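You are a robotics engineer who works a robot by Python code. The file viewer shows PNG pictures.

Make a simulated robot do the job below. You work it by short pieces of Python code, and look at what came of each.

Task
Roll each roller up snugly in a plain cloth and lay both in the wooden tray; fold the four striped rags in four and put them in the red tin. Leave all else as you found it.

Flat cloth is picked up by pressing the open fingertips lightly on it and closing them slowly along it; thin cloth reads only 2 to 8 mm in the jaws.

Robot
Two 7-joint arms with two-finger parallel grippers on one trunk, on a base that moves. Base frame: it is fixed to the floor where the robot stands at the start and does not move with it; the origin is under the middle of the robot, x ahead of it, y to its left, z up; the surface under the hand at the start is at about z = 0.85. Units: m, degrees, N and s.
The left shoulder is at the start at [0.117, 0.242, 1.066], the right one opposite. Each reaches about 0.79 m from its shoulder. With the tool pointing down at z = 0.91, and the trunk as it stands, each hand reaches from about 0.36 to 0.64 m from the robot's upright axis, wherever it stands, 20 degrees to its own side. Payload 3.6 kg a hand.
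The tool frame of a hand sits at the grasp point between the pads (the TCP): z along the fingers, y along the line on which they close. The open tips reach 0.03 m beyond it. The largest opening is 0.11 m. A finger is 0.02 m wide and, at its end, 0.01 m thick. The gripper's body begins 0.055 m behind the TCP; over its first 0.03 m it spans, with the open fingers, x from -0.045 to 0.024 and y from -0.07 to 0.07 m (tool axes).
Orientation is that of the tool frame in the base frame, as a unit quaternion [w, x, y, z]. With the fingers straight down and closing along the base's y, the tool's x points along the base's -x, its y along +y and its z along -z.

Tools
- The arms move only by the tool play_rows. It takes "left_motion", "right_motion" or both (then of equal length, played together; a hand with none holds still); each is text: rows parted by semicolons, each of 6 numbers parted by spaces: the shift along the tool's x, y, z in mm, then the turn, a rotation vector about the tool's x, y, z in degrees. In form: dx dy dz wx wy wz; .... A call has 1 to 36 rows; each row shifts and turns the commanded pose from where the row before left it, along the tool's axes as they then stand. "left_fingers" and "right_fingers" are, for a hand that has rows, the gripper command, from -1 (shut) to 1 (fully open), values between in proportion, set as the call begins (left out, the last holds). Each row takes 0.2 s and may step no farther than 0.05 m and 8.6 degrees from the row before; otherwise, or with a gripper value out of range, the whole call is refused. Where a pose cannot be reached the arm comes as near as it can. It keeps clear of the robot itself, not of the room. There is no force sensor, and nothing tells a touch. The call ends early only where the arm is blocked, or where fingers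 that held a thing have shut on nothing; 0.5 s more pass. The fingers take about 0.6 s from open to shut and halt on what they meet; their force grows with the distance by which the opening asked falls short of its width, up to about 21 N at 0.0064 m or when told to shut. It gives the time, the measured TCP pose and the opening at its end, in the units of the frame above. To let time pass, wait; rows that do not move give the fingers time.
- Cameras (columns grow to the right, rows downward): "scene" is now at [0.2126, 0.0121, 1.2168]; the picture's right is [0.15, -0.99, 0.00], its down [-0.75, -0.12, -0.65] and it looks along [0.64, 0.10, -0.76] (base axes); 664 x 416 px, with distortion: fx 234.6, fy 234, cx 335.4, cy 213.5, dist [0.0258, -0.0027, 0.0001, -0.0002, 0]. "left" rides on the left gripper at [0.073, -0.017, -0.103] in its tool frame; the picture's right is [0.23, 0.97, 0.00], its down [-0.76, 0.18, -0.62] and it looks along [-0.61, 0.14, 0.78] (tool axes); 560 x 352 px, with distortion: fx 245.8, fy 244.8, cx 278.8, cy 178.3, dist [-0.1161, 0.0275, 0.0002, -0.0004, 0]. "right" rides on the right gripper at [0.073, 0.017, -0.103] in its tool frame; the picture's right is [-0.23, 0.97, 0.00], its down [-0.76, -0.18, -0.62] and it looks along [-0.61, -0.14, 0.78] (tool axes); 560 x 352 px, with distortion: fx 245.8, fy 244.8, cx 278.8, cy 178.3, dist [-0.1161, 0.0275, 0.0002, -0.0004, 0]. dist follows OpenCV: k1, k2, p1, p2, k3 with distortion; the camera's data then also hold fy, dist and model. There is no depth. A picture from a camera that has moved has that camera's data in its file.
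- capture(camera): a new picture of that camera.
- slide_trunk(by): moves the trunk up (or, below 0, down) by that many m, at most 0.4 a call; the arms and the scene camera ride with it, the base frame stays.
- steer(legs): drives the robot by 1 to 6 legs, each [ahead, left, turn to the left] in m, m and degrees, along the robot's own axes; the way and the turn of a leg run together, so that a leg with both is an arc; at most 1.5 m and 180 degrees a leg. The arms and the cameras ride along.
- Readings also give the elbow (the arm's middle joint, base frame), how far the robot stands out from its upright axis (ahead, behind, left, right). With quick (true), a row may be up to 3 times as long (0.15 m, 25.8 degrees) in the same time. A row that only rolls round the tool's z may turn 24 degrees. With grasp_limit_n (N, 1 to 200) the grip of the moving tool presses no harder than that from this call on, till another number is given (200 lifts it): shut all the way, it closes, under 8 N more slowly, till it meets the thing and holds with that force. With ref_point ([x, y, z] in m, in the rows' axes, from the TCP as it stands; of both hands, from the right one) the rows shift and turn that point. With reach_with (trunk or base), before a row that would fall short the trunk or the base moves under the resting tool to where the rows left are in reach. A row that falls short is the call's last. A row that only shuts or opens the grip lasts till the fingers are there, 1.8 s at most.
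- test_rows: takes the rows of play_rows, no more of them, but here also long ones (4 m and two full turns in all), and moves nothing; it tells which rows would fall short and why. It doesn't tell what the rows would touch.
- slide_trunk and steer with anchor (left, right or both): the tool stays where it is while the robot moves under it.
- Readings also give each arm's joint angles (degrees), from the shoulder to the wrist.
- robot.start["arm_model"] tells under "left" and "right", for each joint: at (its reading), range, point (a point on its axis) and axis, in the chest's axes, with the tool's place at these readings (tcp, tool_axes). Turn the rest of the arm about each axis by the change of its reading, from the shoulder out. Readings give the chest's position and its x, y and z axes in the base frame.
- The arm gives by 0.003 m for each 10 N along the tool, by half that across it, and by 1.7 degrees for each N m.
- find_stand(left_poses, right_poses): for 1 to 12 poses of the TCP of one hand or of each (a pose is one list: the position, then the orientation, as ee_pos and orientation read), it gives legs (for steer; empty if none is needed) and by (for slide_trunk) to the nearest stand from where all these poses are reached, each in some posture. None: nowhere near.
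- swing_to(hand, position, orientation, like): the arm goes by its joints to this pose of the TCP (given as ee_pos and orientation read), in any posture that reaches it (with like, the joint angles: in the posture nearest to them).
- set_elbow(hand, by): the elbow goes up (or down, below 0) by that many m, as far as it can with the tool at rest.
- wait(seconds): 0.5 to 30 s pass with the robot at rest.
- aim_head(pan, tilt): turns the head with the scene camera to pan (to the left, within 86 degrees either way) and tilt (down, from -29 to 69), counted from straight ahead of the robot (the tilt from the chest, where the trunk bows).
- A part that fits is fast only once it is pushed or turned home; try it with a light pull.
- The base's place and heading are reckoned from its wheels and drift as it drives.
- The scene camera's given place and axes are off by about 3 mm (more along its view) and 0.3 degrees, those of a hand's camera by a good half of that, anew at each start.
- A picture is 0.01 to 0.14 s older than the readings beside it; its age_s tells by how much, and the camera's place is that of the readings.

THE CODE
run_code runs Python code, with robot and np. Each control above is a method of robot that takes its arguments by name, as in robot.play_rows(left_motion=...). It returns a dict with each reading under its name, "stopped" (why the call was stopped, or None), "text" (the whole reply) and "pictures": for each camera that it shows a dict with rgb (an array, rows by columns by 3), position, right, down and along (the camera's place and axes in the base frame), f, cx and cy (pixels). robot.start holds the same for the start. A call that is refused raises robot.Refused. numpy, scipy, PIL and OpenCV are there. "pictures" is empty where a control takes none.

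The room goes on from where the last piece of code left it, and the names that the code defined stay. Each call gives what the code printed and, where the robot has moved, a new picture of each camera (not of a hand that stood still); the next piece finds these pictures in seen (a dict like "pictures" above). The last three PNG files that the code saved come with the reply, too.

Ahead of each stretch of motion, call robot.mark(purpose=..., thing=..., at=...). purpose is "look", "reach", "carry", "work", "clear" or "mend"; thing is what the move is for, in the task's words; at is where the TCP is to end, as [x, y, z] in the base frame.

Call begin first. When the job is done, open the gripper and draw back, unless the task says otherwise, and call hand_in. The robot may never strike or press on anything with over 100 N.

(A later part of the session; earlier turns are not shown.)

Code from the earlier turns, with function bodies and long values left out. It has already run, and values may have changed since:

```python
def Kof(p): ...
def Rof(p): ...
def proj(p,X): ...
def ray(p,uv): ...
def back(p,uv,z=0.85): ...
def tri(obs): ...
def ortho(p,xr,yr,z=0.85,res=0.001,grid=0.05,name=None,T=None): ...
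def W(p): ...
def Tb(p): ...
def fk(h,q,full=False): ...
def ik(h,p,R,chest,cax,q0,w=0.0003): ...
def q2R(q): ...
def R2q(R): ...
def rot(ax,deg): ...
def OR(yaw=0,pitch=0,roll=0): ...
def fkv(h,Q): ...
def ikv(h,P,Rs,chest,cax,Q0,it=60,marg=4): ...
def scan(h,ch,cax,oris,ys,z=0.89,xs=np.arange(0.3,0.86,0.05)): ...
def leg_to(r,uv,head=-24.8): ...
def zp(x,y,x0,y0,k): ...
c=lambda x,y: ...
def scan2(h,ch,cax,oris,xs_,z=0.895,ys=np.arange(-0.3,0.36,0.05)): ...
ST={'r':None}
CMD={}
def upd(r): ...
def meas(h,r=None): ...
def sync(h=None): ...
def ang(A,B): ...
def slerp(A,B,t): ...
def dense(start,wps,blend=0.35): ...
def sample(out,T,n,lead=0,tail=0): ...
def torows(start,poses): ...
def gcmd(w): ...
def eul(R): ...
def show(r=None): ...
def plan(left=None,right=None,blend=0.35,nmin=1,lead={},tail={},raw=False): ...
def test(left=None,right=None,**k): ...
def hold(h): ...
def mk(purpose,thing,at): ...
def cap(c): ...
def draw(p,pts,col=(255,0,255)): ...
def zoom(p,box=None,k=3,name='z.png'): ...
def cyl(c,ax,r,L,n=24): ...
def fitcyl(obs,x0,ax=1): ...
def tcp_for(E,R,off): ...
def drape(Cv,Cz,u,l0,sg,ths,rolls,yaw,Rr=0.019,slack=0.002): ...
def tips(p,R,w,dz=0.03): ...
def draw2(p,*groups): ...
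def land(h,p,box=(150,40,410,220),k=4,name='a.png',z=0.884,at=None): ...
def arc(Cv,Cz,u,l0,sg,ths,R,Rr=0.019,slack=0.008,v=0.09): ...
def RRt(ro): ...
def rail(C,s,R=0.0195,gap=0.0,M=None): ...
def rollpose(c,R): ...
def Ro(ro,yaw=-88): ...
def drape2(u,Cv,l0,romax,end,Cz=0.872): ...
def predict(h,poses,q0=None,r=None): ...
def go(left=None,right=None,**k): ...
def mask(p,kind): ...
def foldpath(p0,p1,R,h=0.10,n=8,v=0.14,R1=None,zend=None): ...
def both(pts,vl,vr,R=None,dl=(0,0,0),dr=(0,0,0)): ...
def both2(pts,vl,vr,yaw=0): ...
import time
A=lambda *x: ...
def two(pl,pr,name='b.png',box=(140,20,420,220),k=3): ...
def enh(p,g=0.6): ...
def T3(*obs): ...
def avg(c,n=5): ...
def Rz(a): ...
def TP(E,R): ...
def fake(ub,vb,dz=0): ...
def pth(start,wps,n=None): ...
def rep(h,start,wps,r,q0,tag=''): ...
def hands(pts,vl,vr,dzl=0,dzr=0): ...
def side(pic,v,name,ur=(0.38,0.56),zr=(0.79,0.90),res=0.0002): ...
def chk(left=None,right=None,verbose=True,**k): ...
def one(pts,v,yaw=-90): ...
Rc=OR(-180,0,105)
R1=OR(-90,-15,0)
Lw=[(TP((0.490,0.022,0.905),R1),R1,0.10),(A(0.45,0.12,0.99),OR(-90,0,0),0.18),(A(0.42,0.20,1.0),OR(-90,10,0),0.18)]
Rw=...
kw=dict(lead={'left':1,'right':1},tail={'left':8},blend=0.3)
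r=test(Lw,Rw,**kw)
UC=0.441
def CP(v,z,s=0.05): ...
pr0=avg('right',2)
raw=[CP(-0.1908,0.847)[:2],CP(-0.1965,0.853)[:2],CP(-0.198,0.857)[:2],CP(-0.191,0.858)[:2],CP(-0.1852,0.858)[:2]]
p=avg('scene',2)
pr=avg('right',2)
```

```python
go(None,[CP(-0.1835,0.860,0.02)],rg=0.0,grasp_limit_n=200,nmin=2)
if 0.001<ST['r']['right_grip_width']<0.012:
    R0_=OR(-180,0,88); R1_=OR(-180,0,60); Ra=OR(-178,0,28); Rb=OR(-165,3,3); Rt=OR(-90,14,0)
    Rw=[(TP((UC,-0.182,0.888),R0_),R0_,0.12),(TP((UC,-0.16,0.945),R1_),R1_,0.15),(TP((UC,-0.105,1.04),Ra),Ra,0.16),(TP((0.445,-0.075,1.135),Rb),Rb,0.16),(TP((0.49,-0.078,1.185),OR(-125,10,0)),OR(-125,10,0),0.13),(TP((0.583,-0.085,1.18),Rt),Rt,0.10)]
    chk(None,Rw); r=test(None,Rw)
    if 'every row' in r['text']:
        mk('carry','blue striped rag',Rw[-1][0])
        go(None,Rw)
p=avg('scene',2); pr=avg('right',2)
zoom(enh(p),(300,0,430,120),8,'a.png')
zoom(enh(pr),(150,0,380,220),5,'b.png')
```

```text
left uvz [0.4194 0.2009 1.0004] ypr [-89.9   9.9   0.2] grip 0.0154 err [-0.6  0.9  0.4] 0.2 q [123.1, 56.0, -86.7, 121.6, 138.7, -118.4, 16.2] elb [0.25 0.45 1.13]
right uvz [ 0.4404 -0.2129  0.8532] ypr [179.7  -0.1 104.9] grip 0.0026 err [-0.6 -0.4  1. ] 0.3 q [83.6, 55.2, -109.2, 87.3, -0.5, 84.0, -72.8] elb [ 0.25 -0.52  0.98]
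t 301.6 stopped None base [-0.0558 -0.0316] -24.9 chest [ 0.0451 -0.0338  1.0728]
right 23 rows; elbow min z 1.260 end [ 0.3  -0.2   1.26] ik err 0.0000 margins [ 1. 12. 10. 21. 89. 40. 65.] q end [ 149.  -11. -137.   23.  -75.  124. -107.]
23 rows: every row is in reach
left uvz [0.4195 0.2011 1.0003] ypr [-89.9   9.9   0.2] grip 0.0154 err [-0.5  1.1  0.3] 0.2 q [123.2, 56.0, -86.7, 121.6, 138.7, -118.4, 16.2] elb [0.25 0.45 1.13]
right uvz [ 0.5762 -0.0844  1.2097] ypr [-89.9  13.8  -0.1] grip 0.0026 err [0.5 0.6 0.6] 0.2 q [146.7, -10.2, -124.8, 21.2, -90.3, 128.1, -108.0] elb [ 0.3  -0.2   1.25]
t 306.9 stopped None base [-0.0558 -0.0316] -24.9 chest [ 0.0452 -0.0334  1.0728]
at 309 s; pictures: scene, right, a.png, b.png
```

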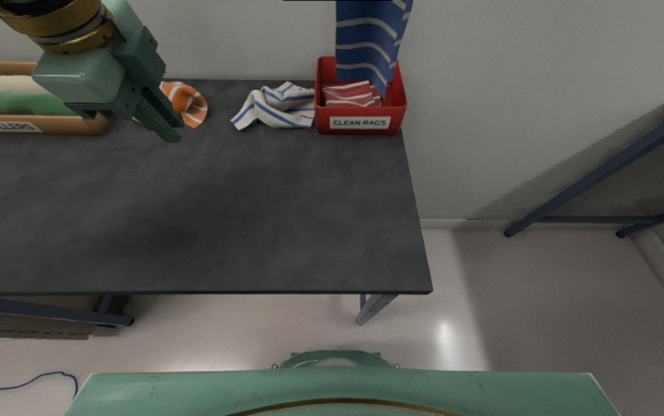

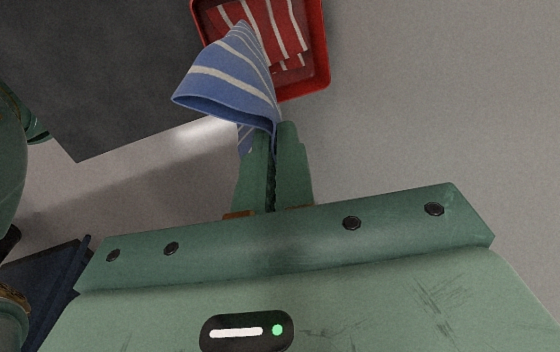

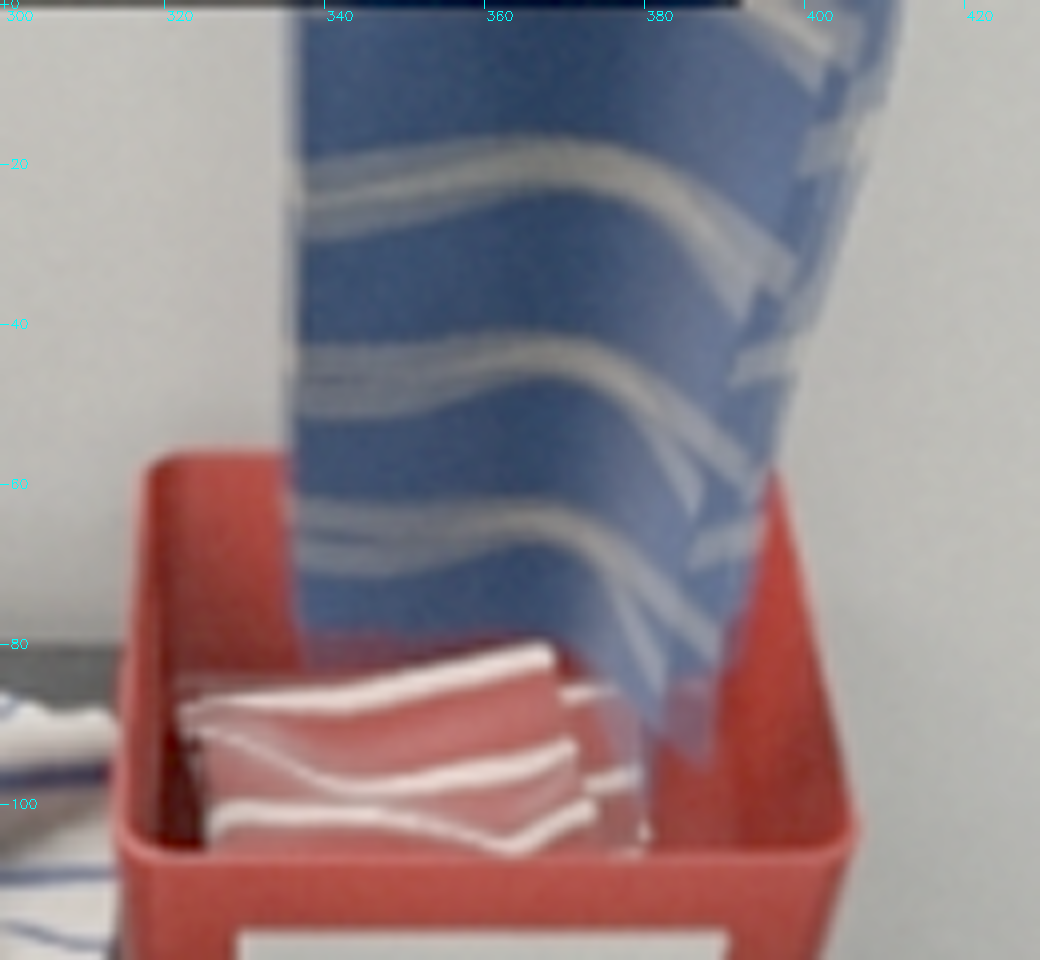

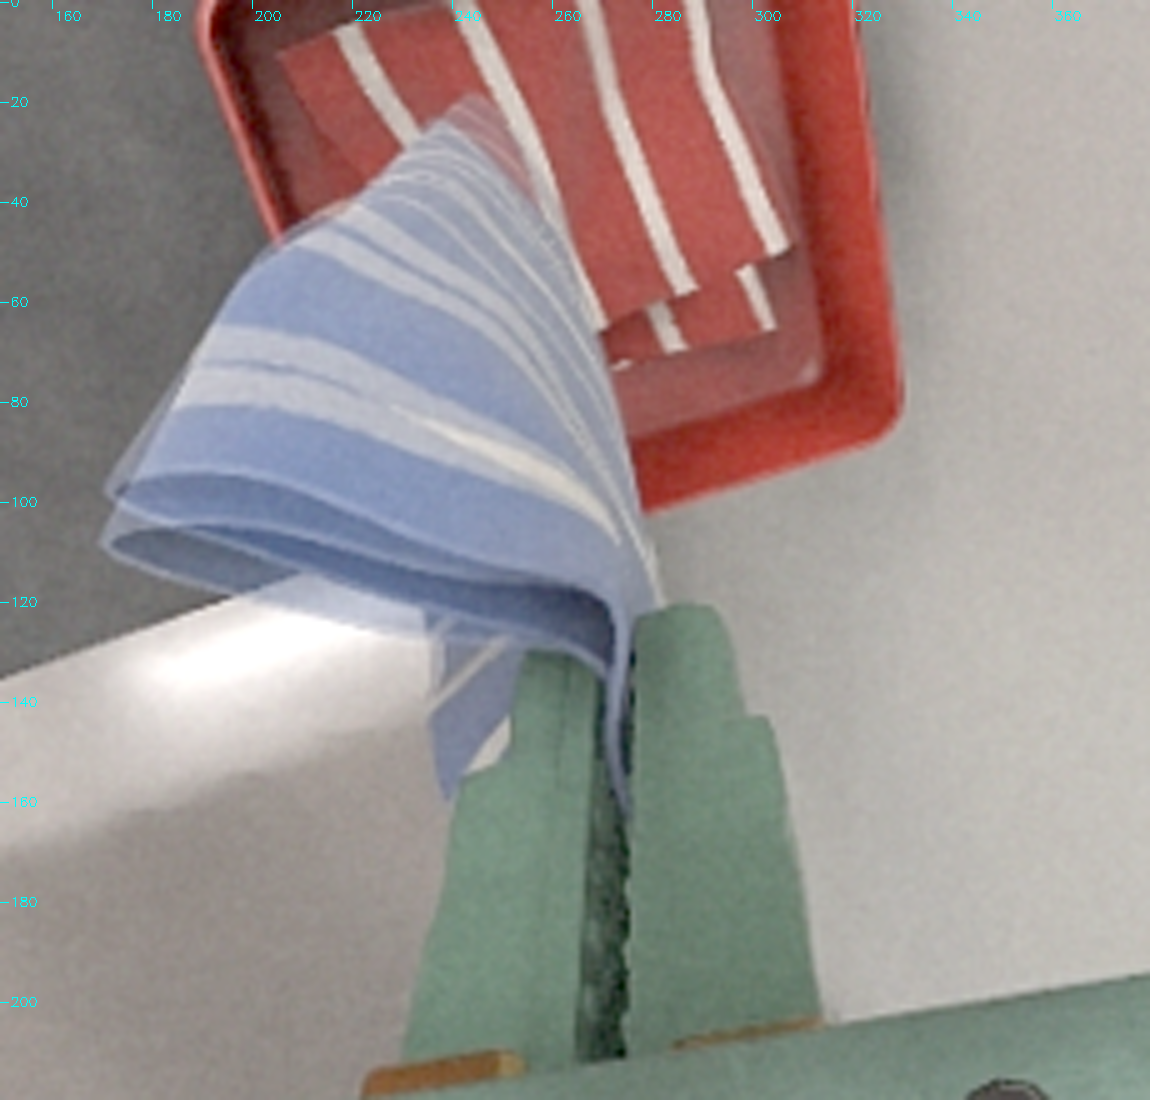

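```python
mk('look','blue striped rag',CMD['right'][0])
upd(robot.aim_head(pan=0,tilt=35))
p=avg('scene',3); pr=avg('right',2)
zoom(enh(p),(300,60,450,260),5,'a.png')
zoom(enh(pr),(150,0,380,220),5,'b.png')
```

```text
at 312 s; pictures: scene, a.png, b.png
```

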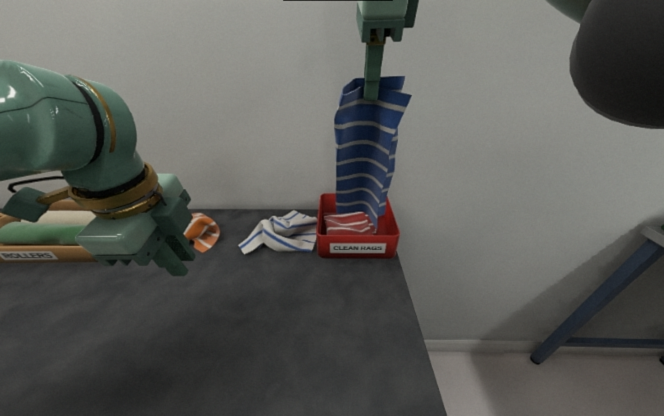

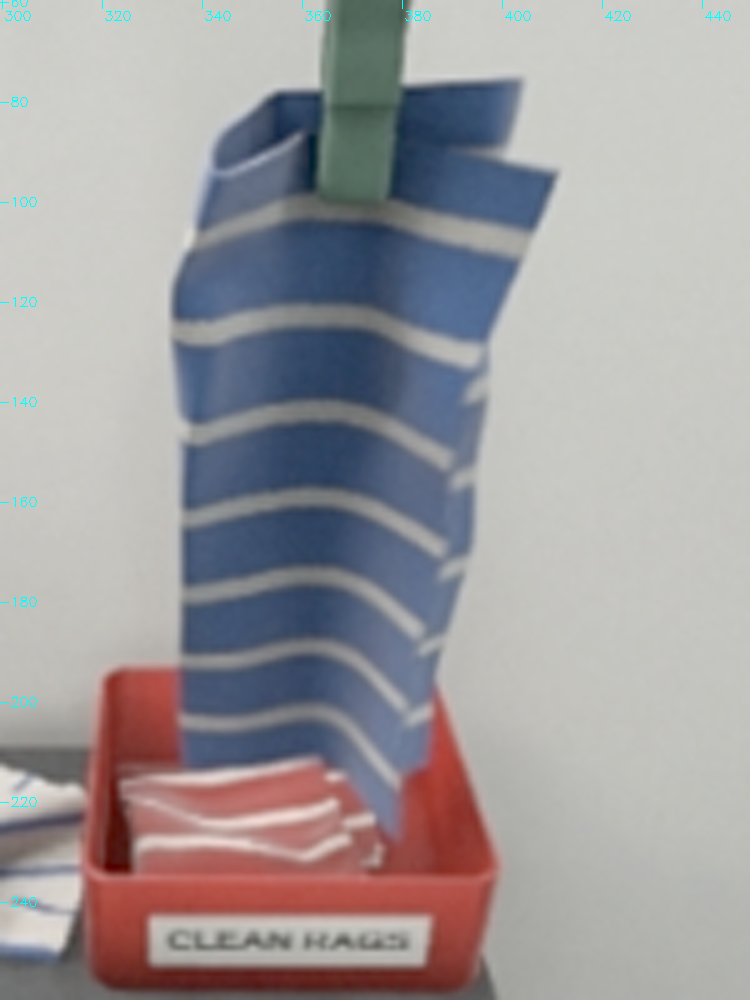

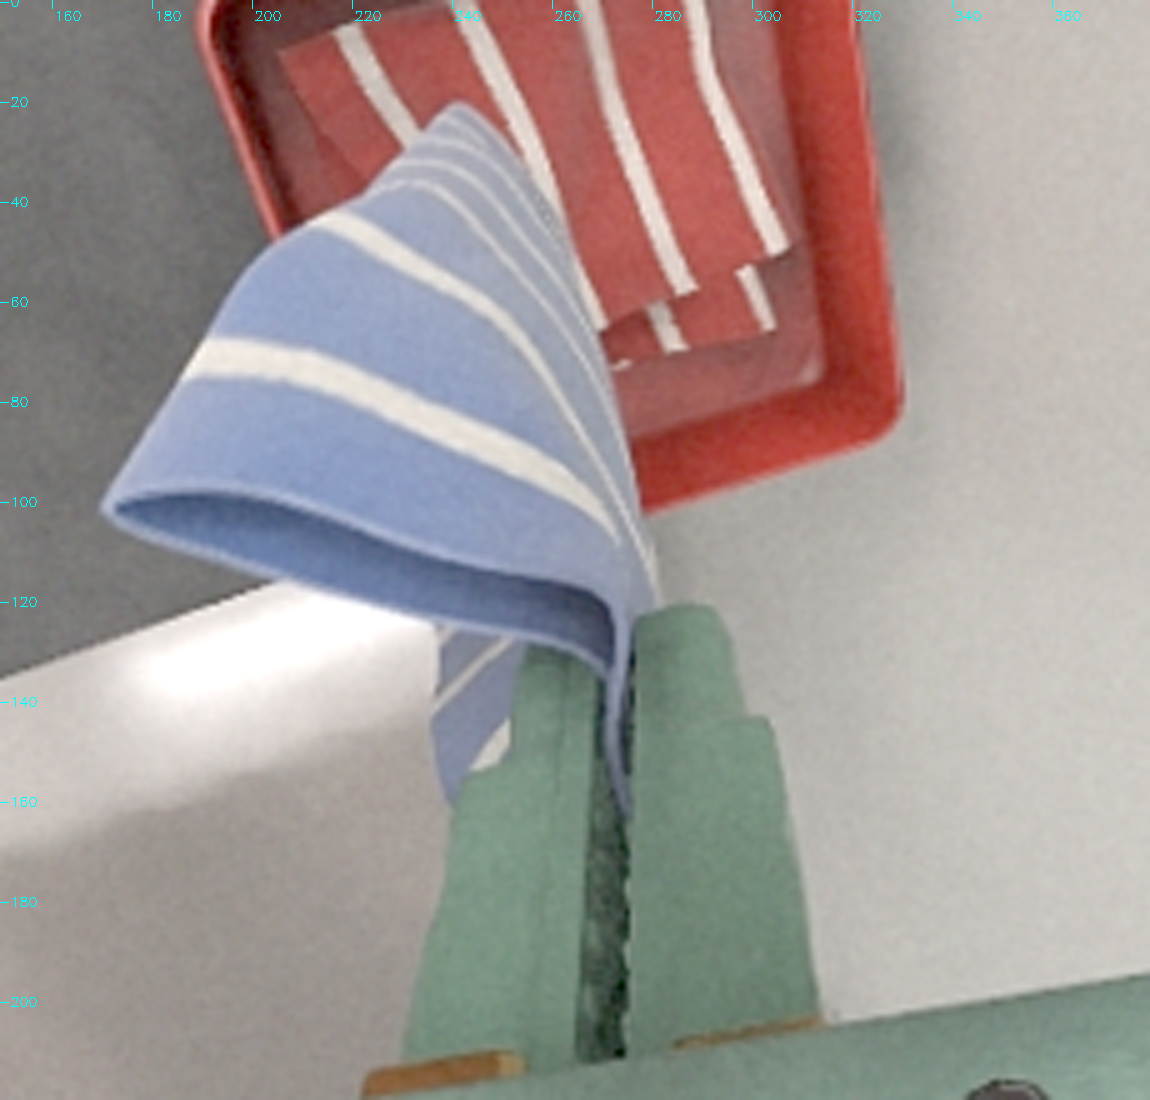

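```python
VT=-0.084
Rw=one([(0.603,1.172,17,0.08),(0.603,1.148,17,0.08),(0.583,1.122,17,0.07),(0.595,1.097,18,0.07),(0.628,1.063,20,0.08),(0.693,1.0,24,0.09)],VT)
chk(None,Rw); r=test(None,Rw)
if 'every row' in r['text']:
    mk('work','blue striped rag',Rw[-1][0])
    go(None,Rw)
    p=avg('scene',2); pr=avg('right',2)
    zoom(enh(p),(300,130,430,260),7,'a.png')
    ortho(enh(pr),(0.52,0.76),(-0.20,0.04),z=0.872,res=0.0003,T=W,name='b.png',grid=0.02)
```

```text
right 15 rows; elbow min z 1.174 end [ 0.36 -0.23  1.17] ik err 0.0000 margins [22. 13. 23. 19. 71. 41. 67.] q end [ 128.   -4. -118.   37.  -93.   86.  -78.]
15 rows: every row is in reach
left uvz [0.4195 0.2011 1.0004] ypr [-89.9   9.9   0.2] grip 0.0154 err [-0.5  1.1  0.4] 0.2 q [123.2, 56.0, -86.7, 121.6, 138.7, -118.4, 16.2] elb [0.25 0.45 1.13]
right uvz [ 0.6811 -0.0841  1.0275] ypr [-89.7  23.8   0.2] grip 0.0026 err [ 0.3 -0.1  0.1] 0.4 q [127.9, -3.5, -117.4, 36.4, -93.3, 86.6, -78.5] elb [ 0.36 -0.23  1.17]
t 315.5 stopped None base [-0.0558 -0.0316] -24.9 chest [ 0.0452 -0.0335  1.0728]
at 316 s; pictures: scene, right, a.png, b.png
```

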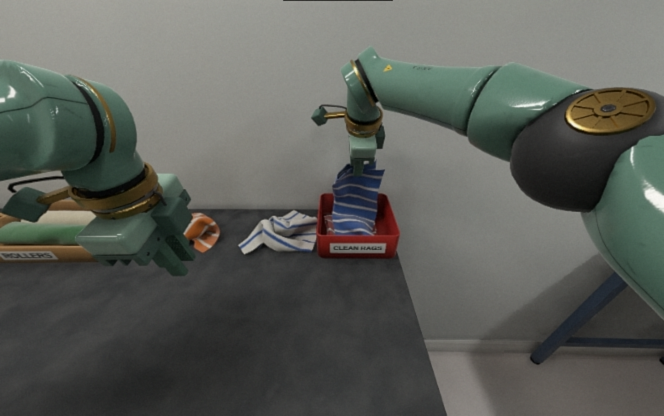

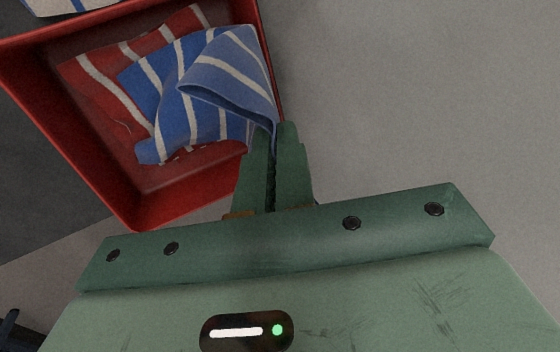

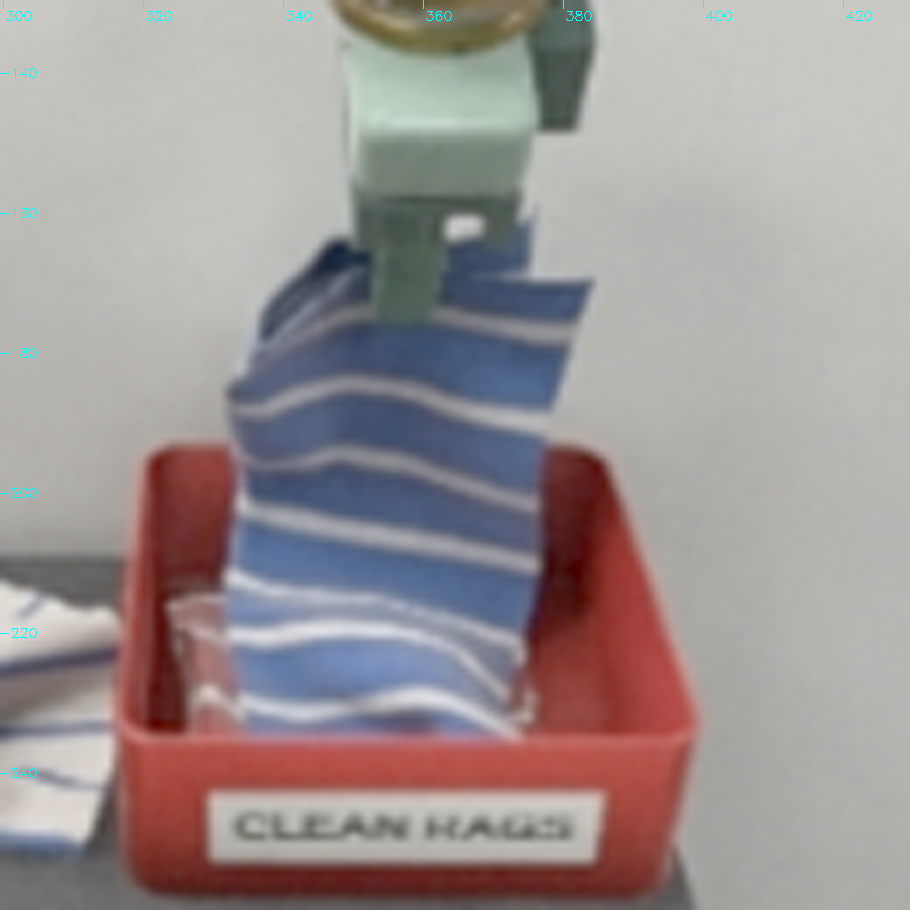

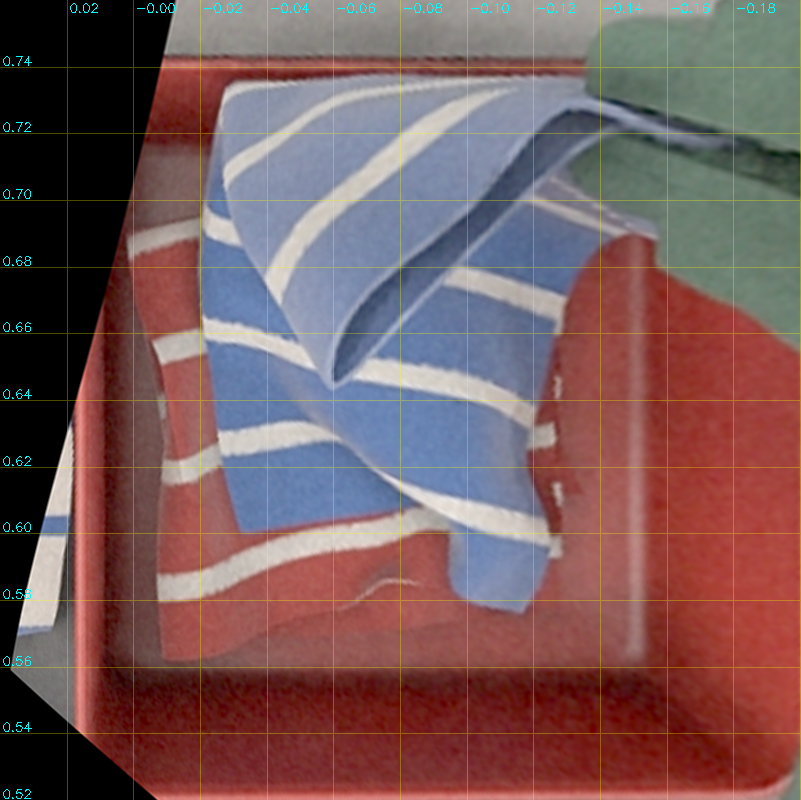

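```python
Rw=[(TP((0.64,-0.088,1.06),OR(-90,18,0)),OR(-90,18,0),0.13),(TP((0.588,-0.105,1.135),OR(-90,8,0)),OR(-90,8,0),0.10)]
chk(None,Rw); r=test(None,Rw)
if 'every row' in r['text']:
    mk('mend','blue striped rag',Rw[-1][0])
    go(None,Rw)
    time.sleep(1.5)
    p=avg('scene',2); pr=avg('right',2)
    zoom(enh(p),(300,80,450,260),5,'a.png')
    zoom(enh(pr),(150,0,380,220),5,'b.png')
```

```text
right 8 rows; elbow min z 1.190 end [ 0.32 -0.23  1.25] ik err 0.0000 margins [26. 18. 24. 28. 71. 39. 68.] q end [ 144.   -5. -123.   30.  -89.  125. -104.]
8 rows: every row is in reach
left uvz [0.4194 0.2011 1.0003] ypr [-89.9   9.9   0.2] grip 0.0154 err [-0.6  1.1  0.3] 0.2 q [123.2, 56.0, -86.7, 121.6, 138.7, -118.4, 16.2] elb [0.25 0.45 1.13]
right uvz [ 0.584  -0.1047  1.1653] ypr [-89.9   8.1   0.1] grip 0.0026 err [0.2 0.3 0.6] 0.2 q [143.9, -4.6, -123.2, 30.1, -89.2, 124.9, -104.2] elb [ 0.32 -0.23  1.25]
t 317.9 stopped None base [-0.0558 -0.0316] -24.9 chest [ 0.0451 -0.0336  1.0728]
at 319 s; pictures: scene, right, a.png, b.png
```

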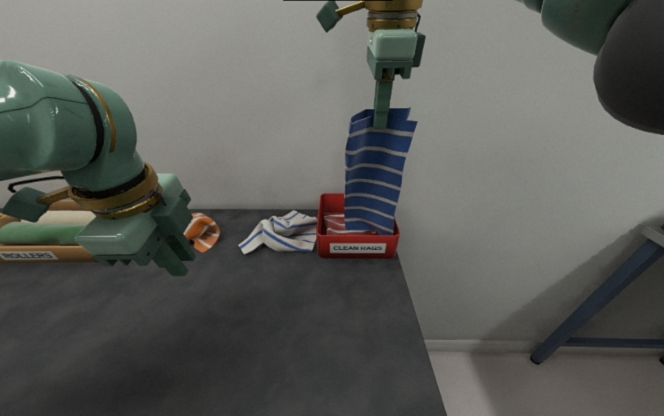

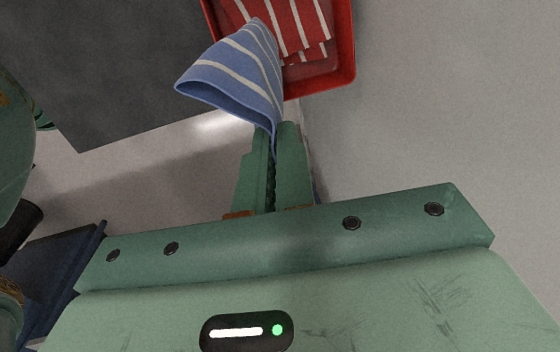

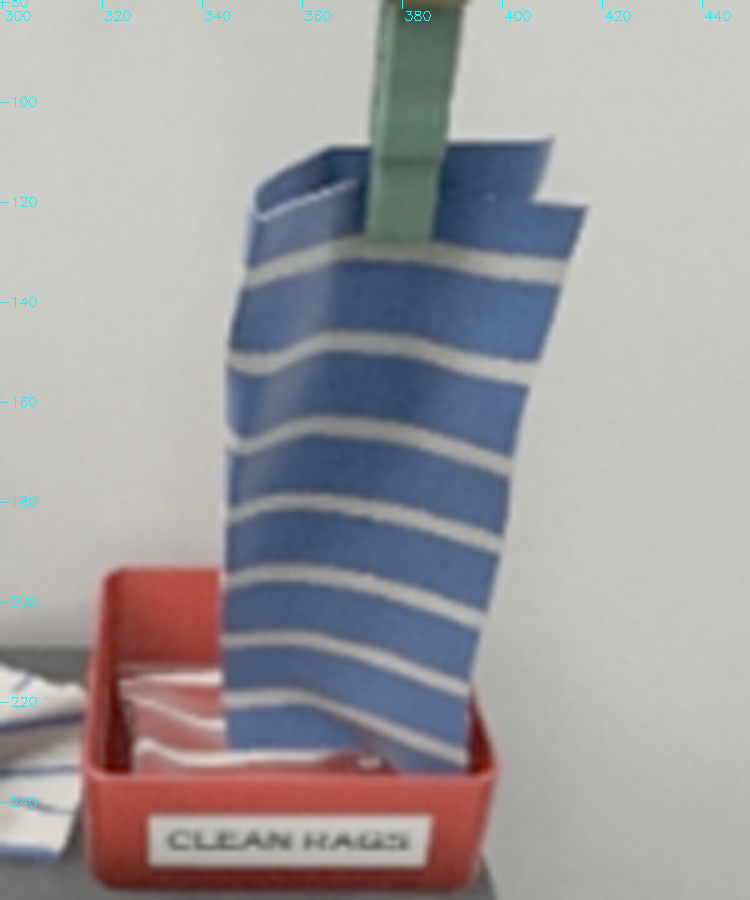

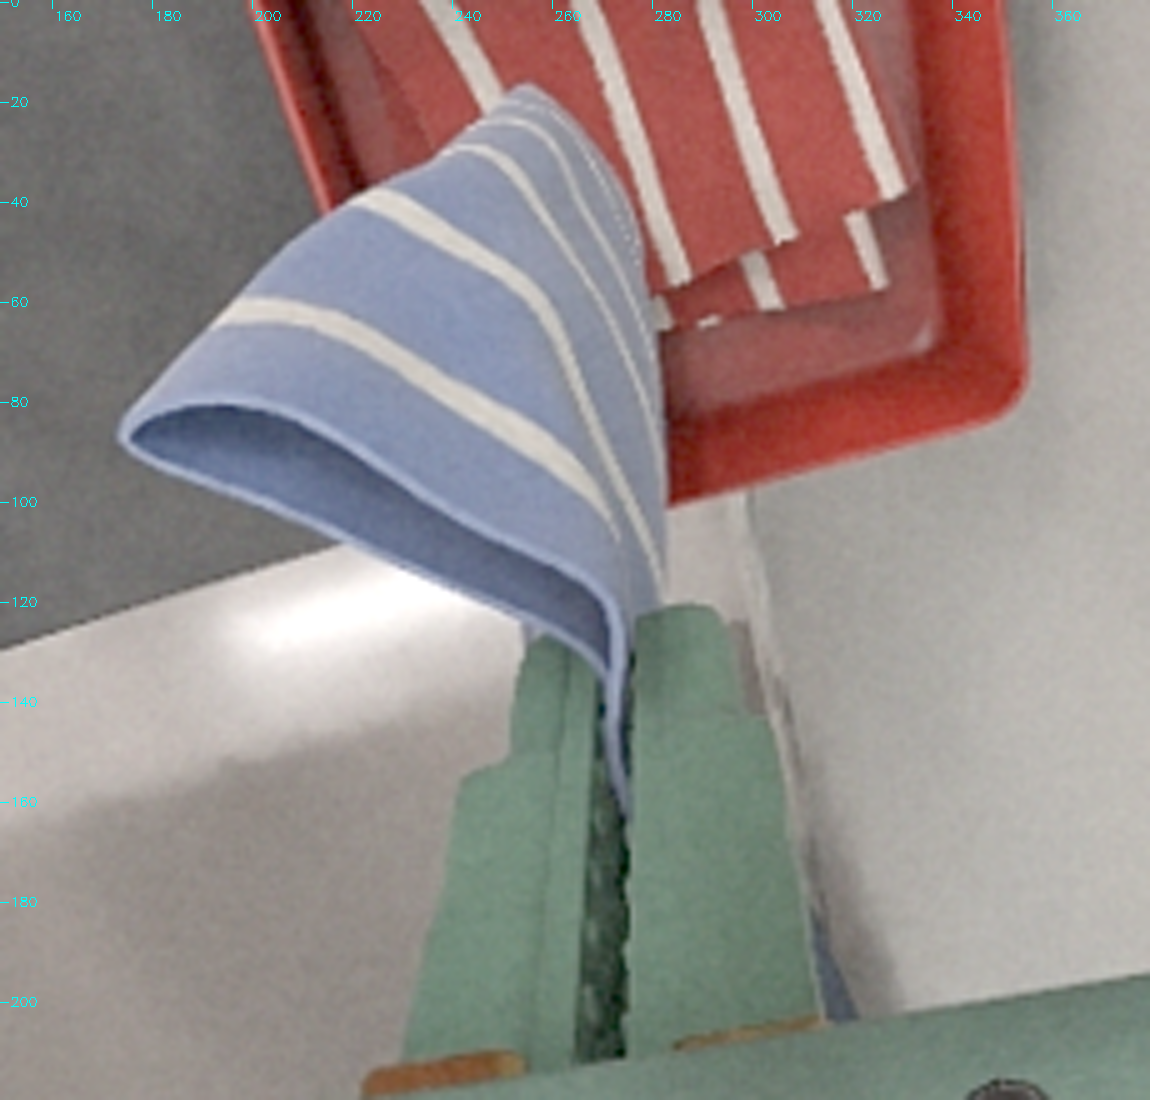

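```python
def onev(pts):
    return [(TP((u,v,z),OR(y,pit,0)),OR(y,pit,0),s) for u,v,z,y,pit,s in pts]
Rw=onev([(0.580,-0.102,1.114,-81,8,0.06),(0.592,-0.094,1.095,-81,9,0.06),(0.624,-0.087,1.061,-85,13,0.08),(0.690,-0.085,1.0,-90,22,0.09)])
chk(None,Rw); r=test(None,Rw)
if 'every row' in r['text']:
    mk('work','blue striped rag',Rw[-1][0])
    go(None,Rw)
    p=avg('scene',2); pr=avg('right',2)
    zoom(enh(p),(300,130,430,260),7,'a.png')
    ortho(enh(pr),(0.52,0.76),(-0.20,0.04),z=0.872,res=0.0003,T=W,name='b.png',grid=0.02)
```

```text
right 12 rows; elbow min z 1.170 end [ 0.36 -0.22  1.17] ik err 0.0000 margins [26. 18. 26. 31. 71. 44. 70.] q end [ 127.   -5. -118.   33.  -93.   90.  -82.]
12 rows: every row is in reach
left uvz [0.4193 0.2012 1.0006] ypr [-89.9   9.9   0.2] grip 0.0154 err [-0.7  1.2  0.6] 0.2 q [123.2, 56.0, -86.7, 121.6, 138.8, -118.5, 16.2] elb [0.25 0.45 1.13]
right uvz [ 0.6792 -0.0848  1.0285] ypr [-90.   21.9  -0. ] grip 0.0026 err [0.5 0.2 0.7] 0.1 q [127.2, -4.9, -117.3, 32.5, -93.2, 90.0, -82.0] elb [ 0.36 -0.22  1.17]
t 322.1 stopped None base [-0.0558 -0.0316] -24.9 chest [ 0.0451 -0.0334  1.0728]
at 322 s; pictures: scene, right, a.png, b.png
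```

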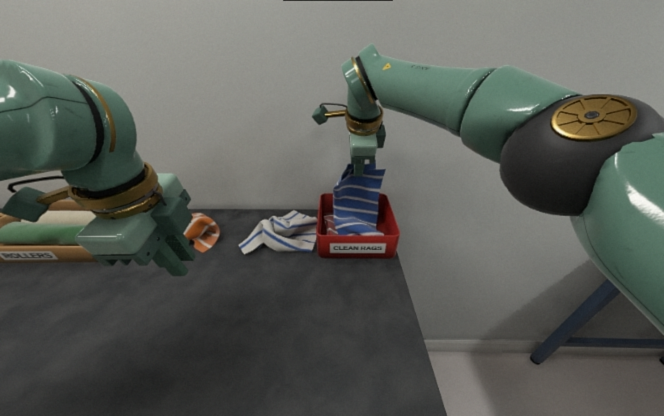

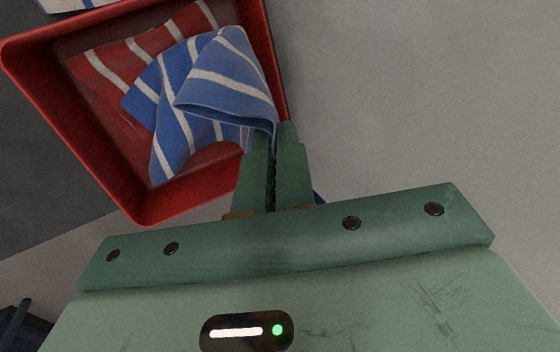

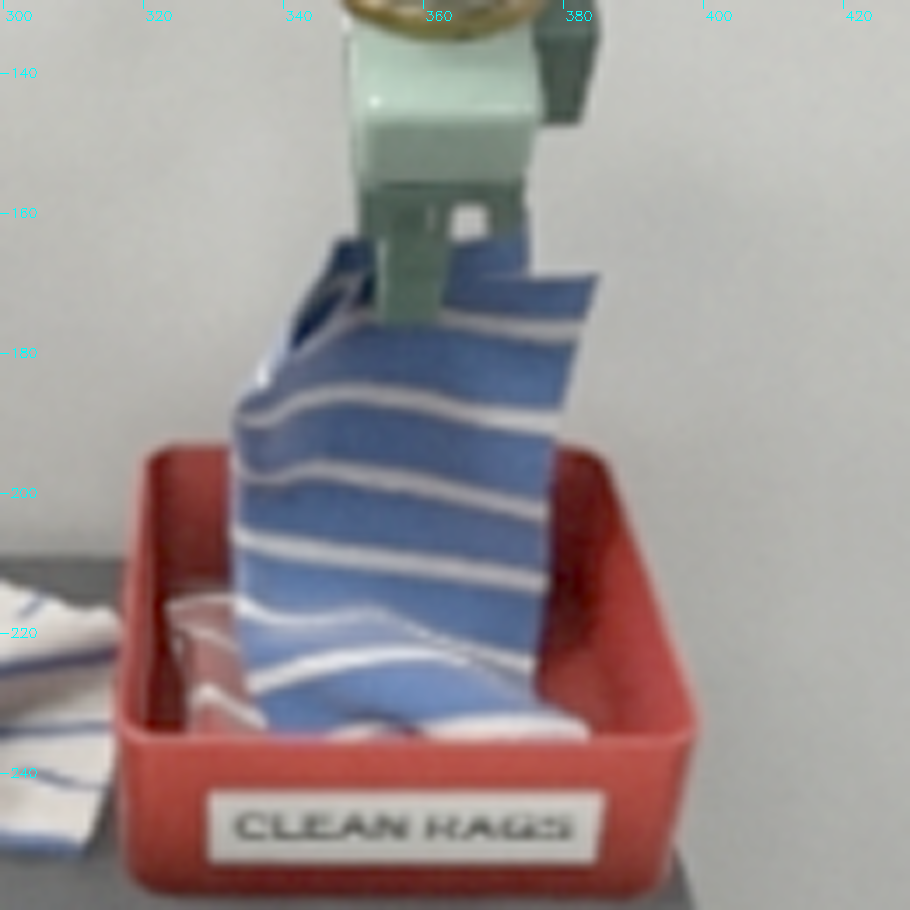

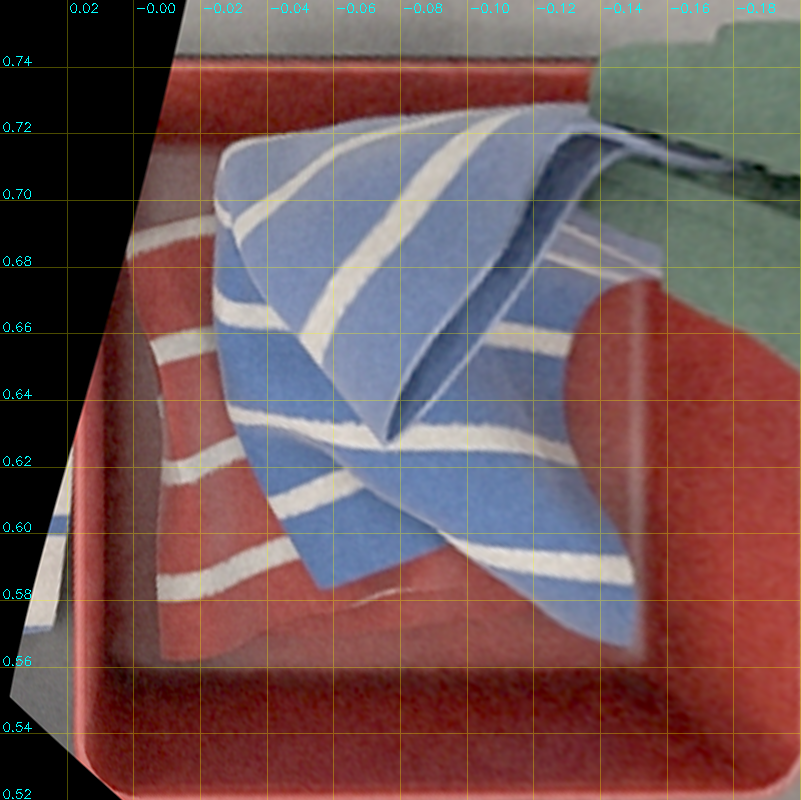

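```python
Rw=onev([(0.63,-0.085,1.08,-90,16,0.14),(0.585,-0.085,1.185,-90,10,0.13),(0.505,-0.085,1.185,-90,6,0.09),(0.505,-0.085,1.118,-90,4,0.09)])
Rw2=onev([(0.585,-0.085,1.095,-90,6,0.08),(0.645,-0.085,1.055,-90,12,0.08)])
chk(None,Rw+Rw2); r=test(None,Rw+Rw2)
if 'every row' in r['text']:
    mk('mend','blue striped rag',Rw2[-1][0])
    go(None,Rw+Rw2)
    p=avg('scene',2); pr=avg('right',2)
    zoom(enh(p),(300,130,430,280),6,'a.png')
    zoom(enh(pr),(80,0,380,220),4,'b.png')
```

```text
right 25 rows; elbow min z 1.178 end [ 0.34 -0.18  1.18] ik err 0.0064 margins [16.  9. 17.  9. 69. 21. 51.] q end [ 130.  -13. -122.   14.  -92.  115. -104.]
25 rows: right hand would fall short: row 7, 8 (row 7: the arm is stretched; short by 0.012 m and 1.0 degrees; another posture of the arm reaches the last pose; with reach_with the robot looks for a place from which the rows are in reach)
at 322 s; pictures: scene
```

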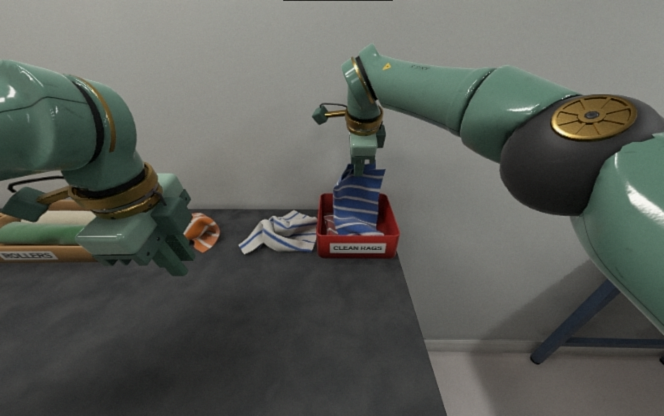

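```python
Rw=onev([(0.62,-0.085,1.08,-90,19,0.14),(0.575,-0.085,1.183,-90,16,0.13),(0.505,-0.085,1.183,-90,9,0.09),(0.505,-0.085,1.118,-90,4,0.09)])
Rw2=onev([(0.585,-0.085,1.095,-90,8,0.08),(0.645,-0.085,1.055,-90,16,0.08)])
chk(None,Rw+Rw2); r=test(None,Rw+Rw2)
if 'every row' in r['text']:
    mk('mend','blue striped rag',Rw2[-1][0])
    go(None,Rw+Rw2)
    p=avg('scene',2); pr=avg('right',2)
    zoom(enh(p),(300,130,430,280),6,'a.png')
    zoom(enh(pr),(80,0,380,220),4,'b.png')
```

```text
right 24 rows; elbow min z 1.191 end [ 0.34 -0.23  1.21] ik err 0.0000 margins [14. 19. 28. 34. 71. 43. 79.] q end [ 135.   -4. -118.   36.  -90.  102.  -87.]
24 rows: every row is in reach
left uvz [0.4194 0.2012 1.0007] ypr [-89.9   9.9   0.2] grip 0.0154 err [-0.6  1.2  0.7] 0.2 q [123.1, 56.0, -86.7, 121.6, 138.7, -118.4, 16.2] elb [0.25 0.45 1.13]
right uvz [ 0.6362 -0.0848  1.0845] ypr [-89.9  15.9   0.1] grip 0.0026 err [-0.5  0.2  0.7] 0.2 q [135.4, -3.8, -119.1, 36.2, -89.3, 102.0, -87.0] elb [ 0.34 -0.23  1.21]
t 327.5 stopped None base [-0.0558 -0.0316] -24.9 chest [ 0.0449 -0.0335  1.0731]
at 328 s; pictures: scene, right, a.png, b.png
```

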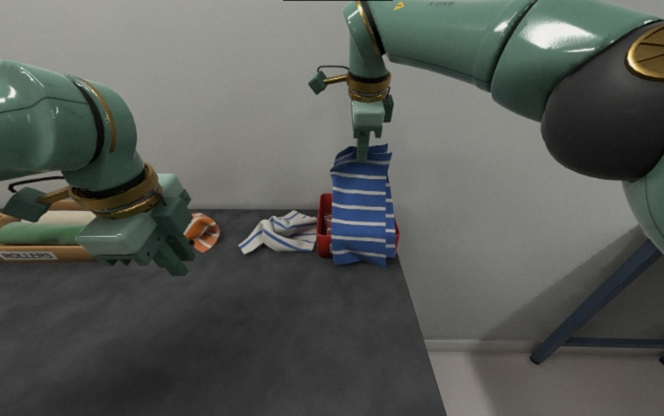

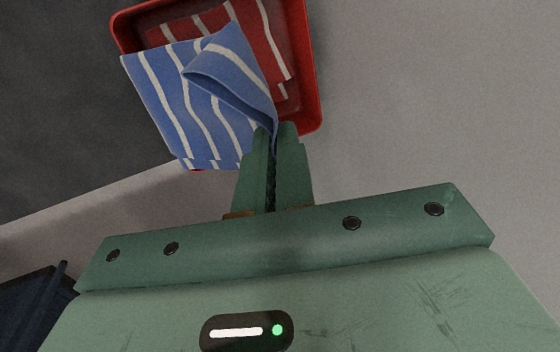

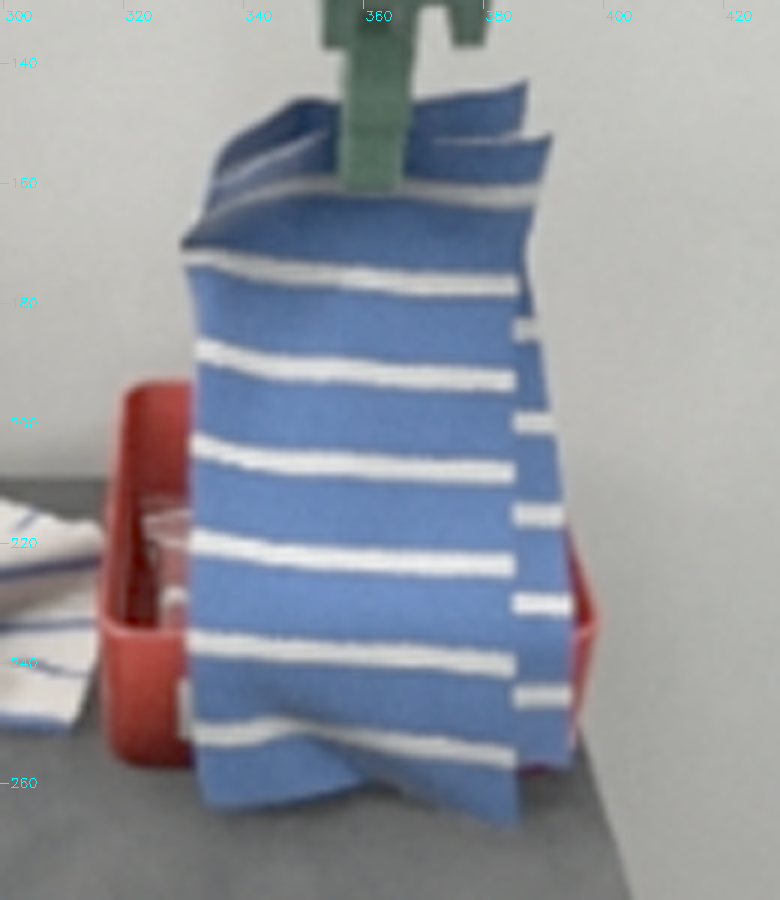

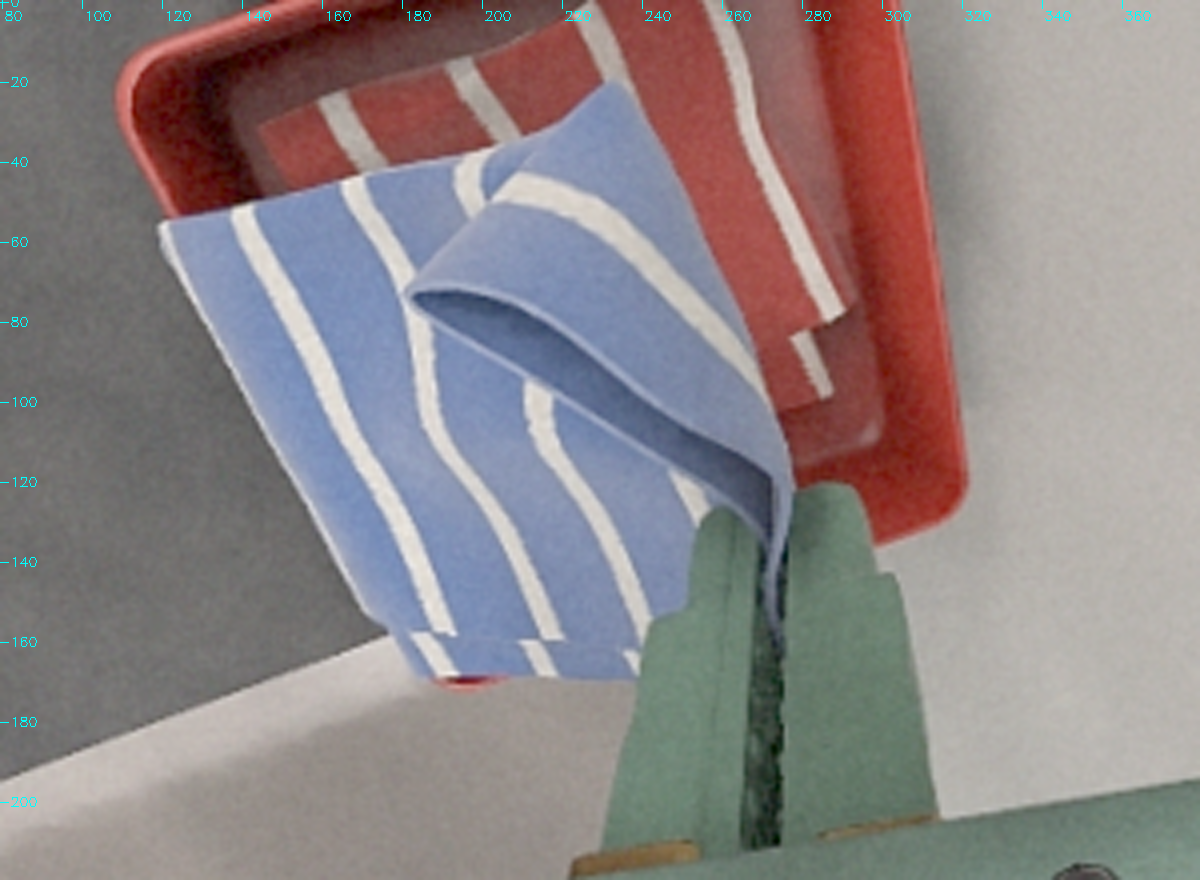

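```python
Rw=onev([(0.663,-0.074,1.098,-90,24,0.06)])
chk(None,Rw); r=test(None,Rw)
if 'every row' in r['text']:
    mk('work','blue striped rag',Rw[-1][0])
    go(None,Rw)
    p=avg('scene',2); pr=avg('right',2)
    zoom(enh(p),(300,110,430,280),6,'a.png')
    zoom(enh(pr),(80,0,380,220),4,'b.png')
```

```text
right 4 rows; elbow min z 1.211 end [ 0.33 -0.21  1.22] ik err 0.0000 margins [33. 16. 28. 28. 73. 63. 85.] q end [ 137.   -7. -119.   30.  -91.   99.  -87.]
4 rows: every row is in reach
left uvz [0.4196 0.201  1.0005] ypr [-89.9   9.9   0.2] grip 0.0154 err [-0.4  1.   0.5] 0.2 q [123.1, 56.0, -86.7, 121.6, 138.7, -118.4, 16.2] elb [0.25 0.45 1.13]
right uvz [ 0.6506 -0.0737  1.1264] ypr [-89.9  23.8   0.2] grip 0.0026 err [-0.2  0.3  1. ] 0.3 q [137.2, -7.5, -118.7, 29.3, -90.7, 99.8, -87.8] elb [ 0.33 -0.21  1.22]
t 329.1 stopped None base [-0.0558 -0.0316] -24.9 chest [ 0.0452 -0.0337  1.073 ]
at 331 s; pictures: scene, right, a.png, b.png
```

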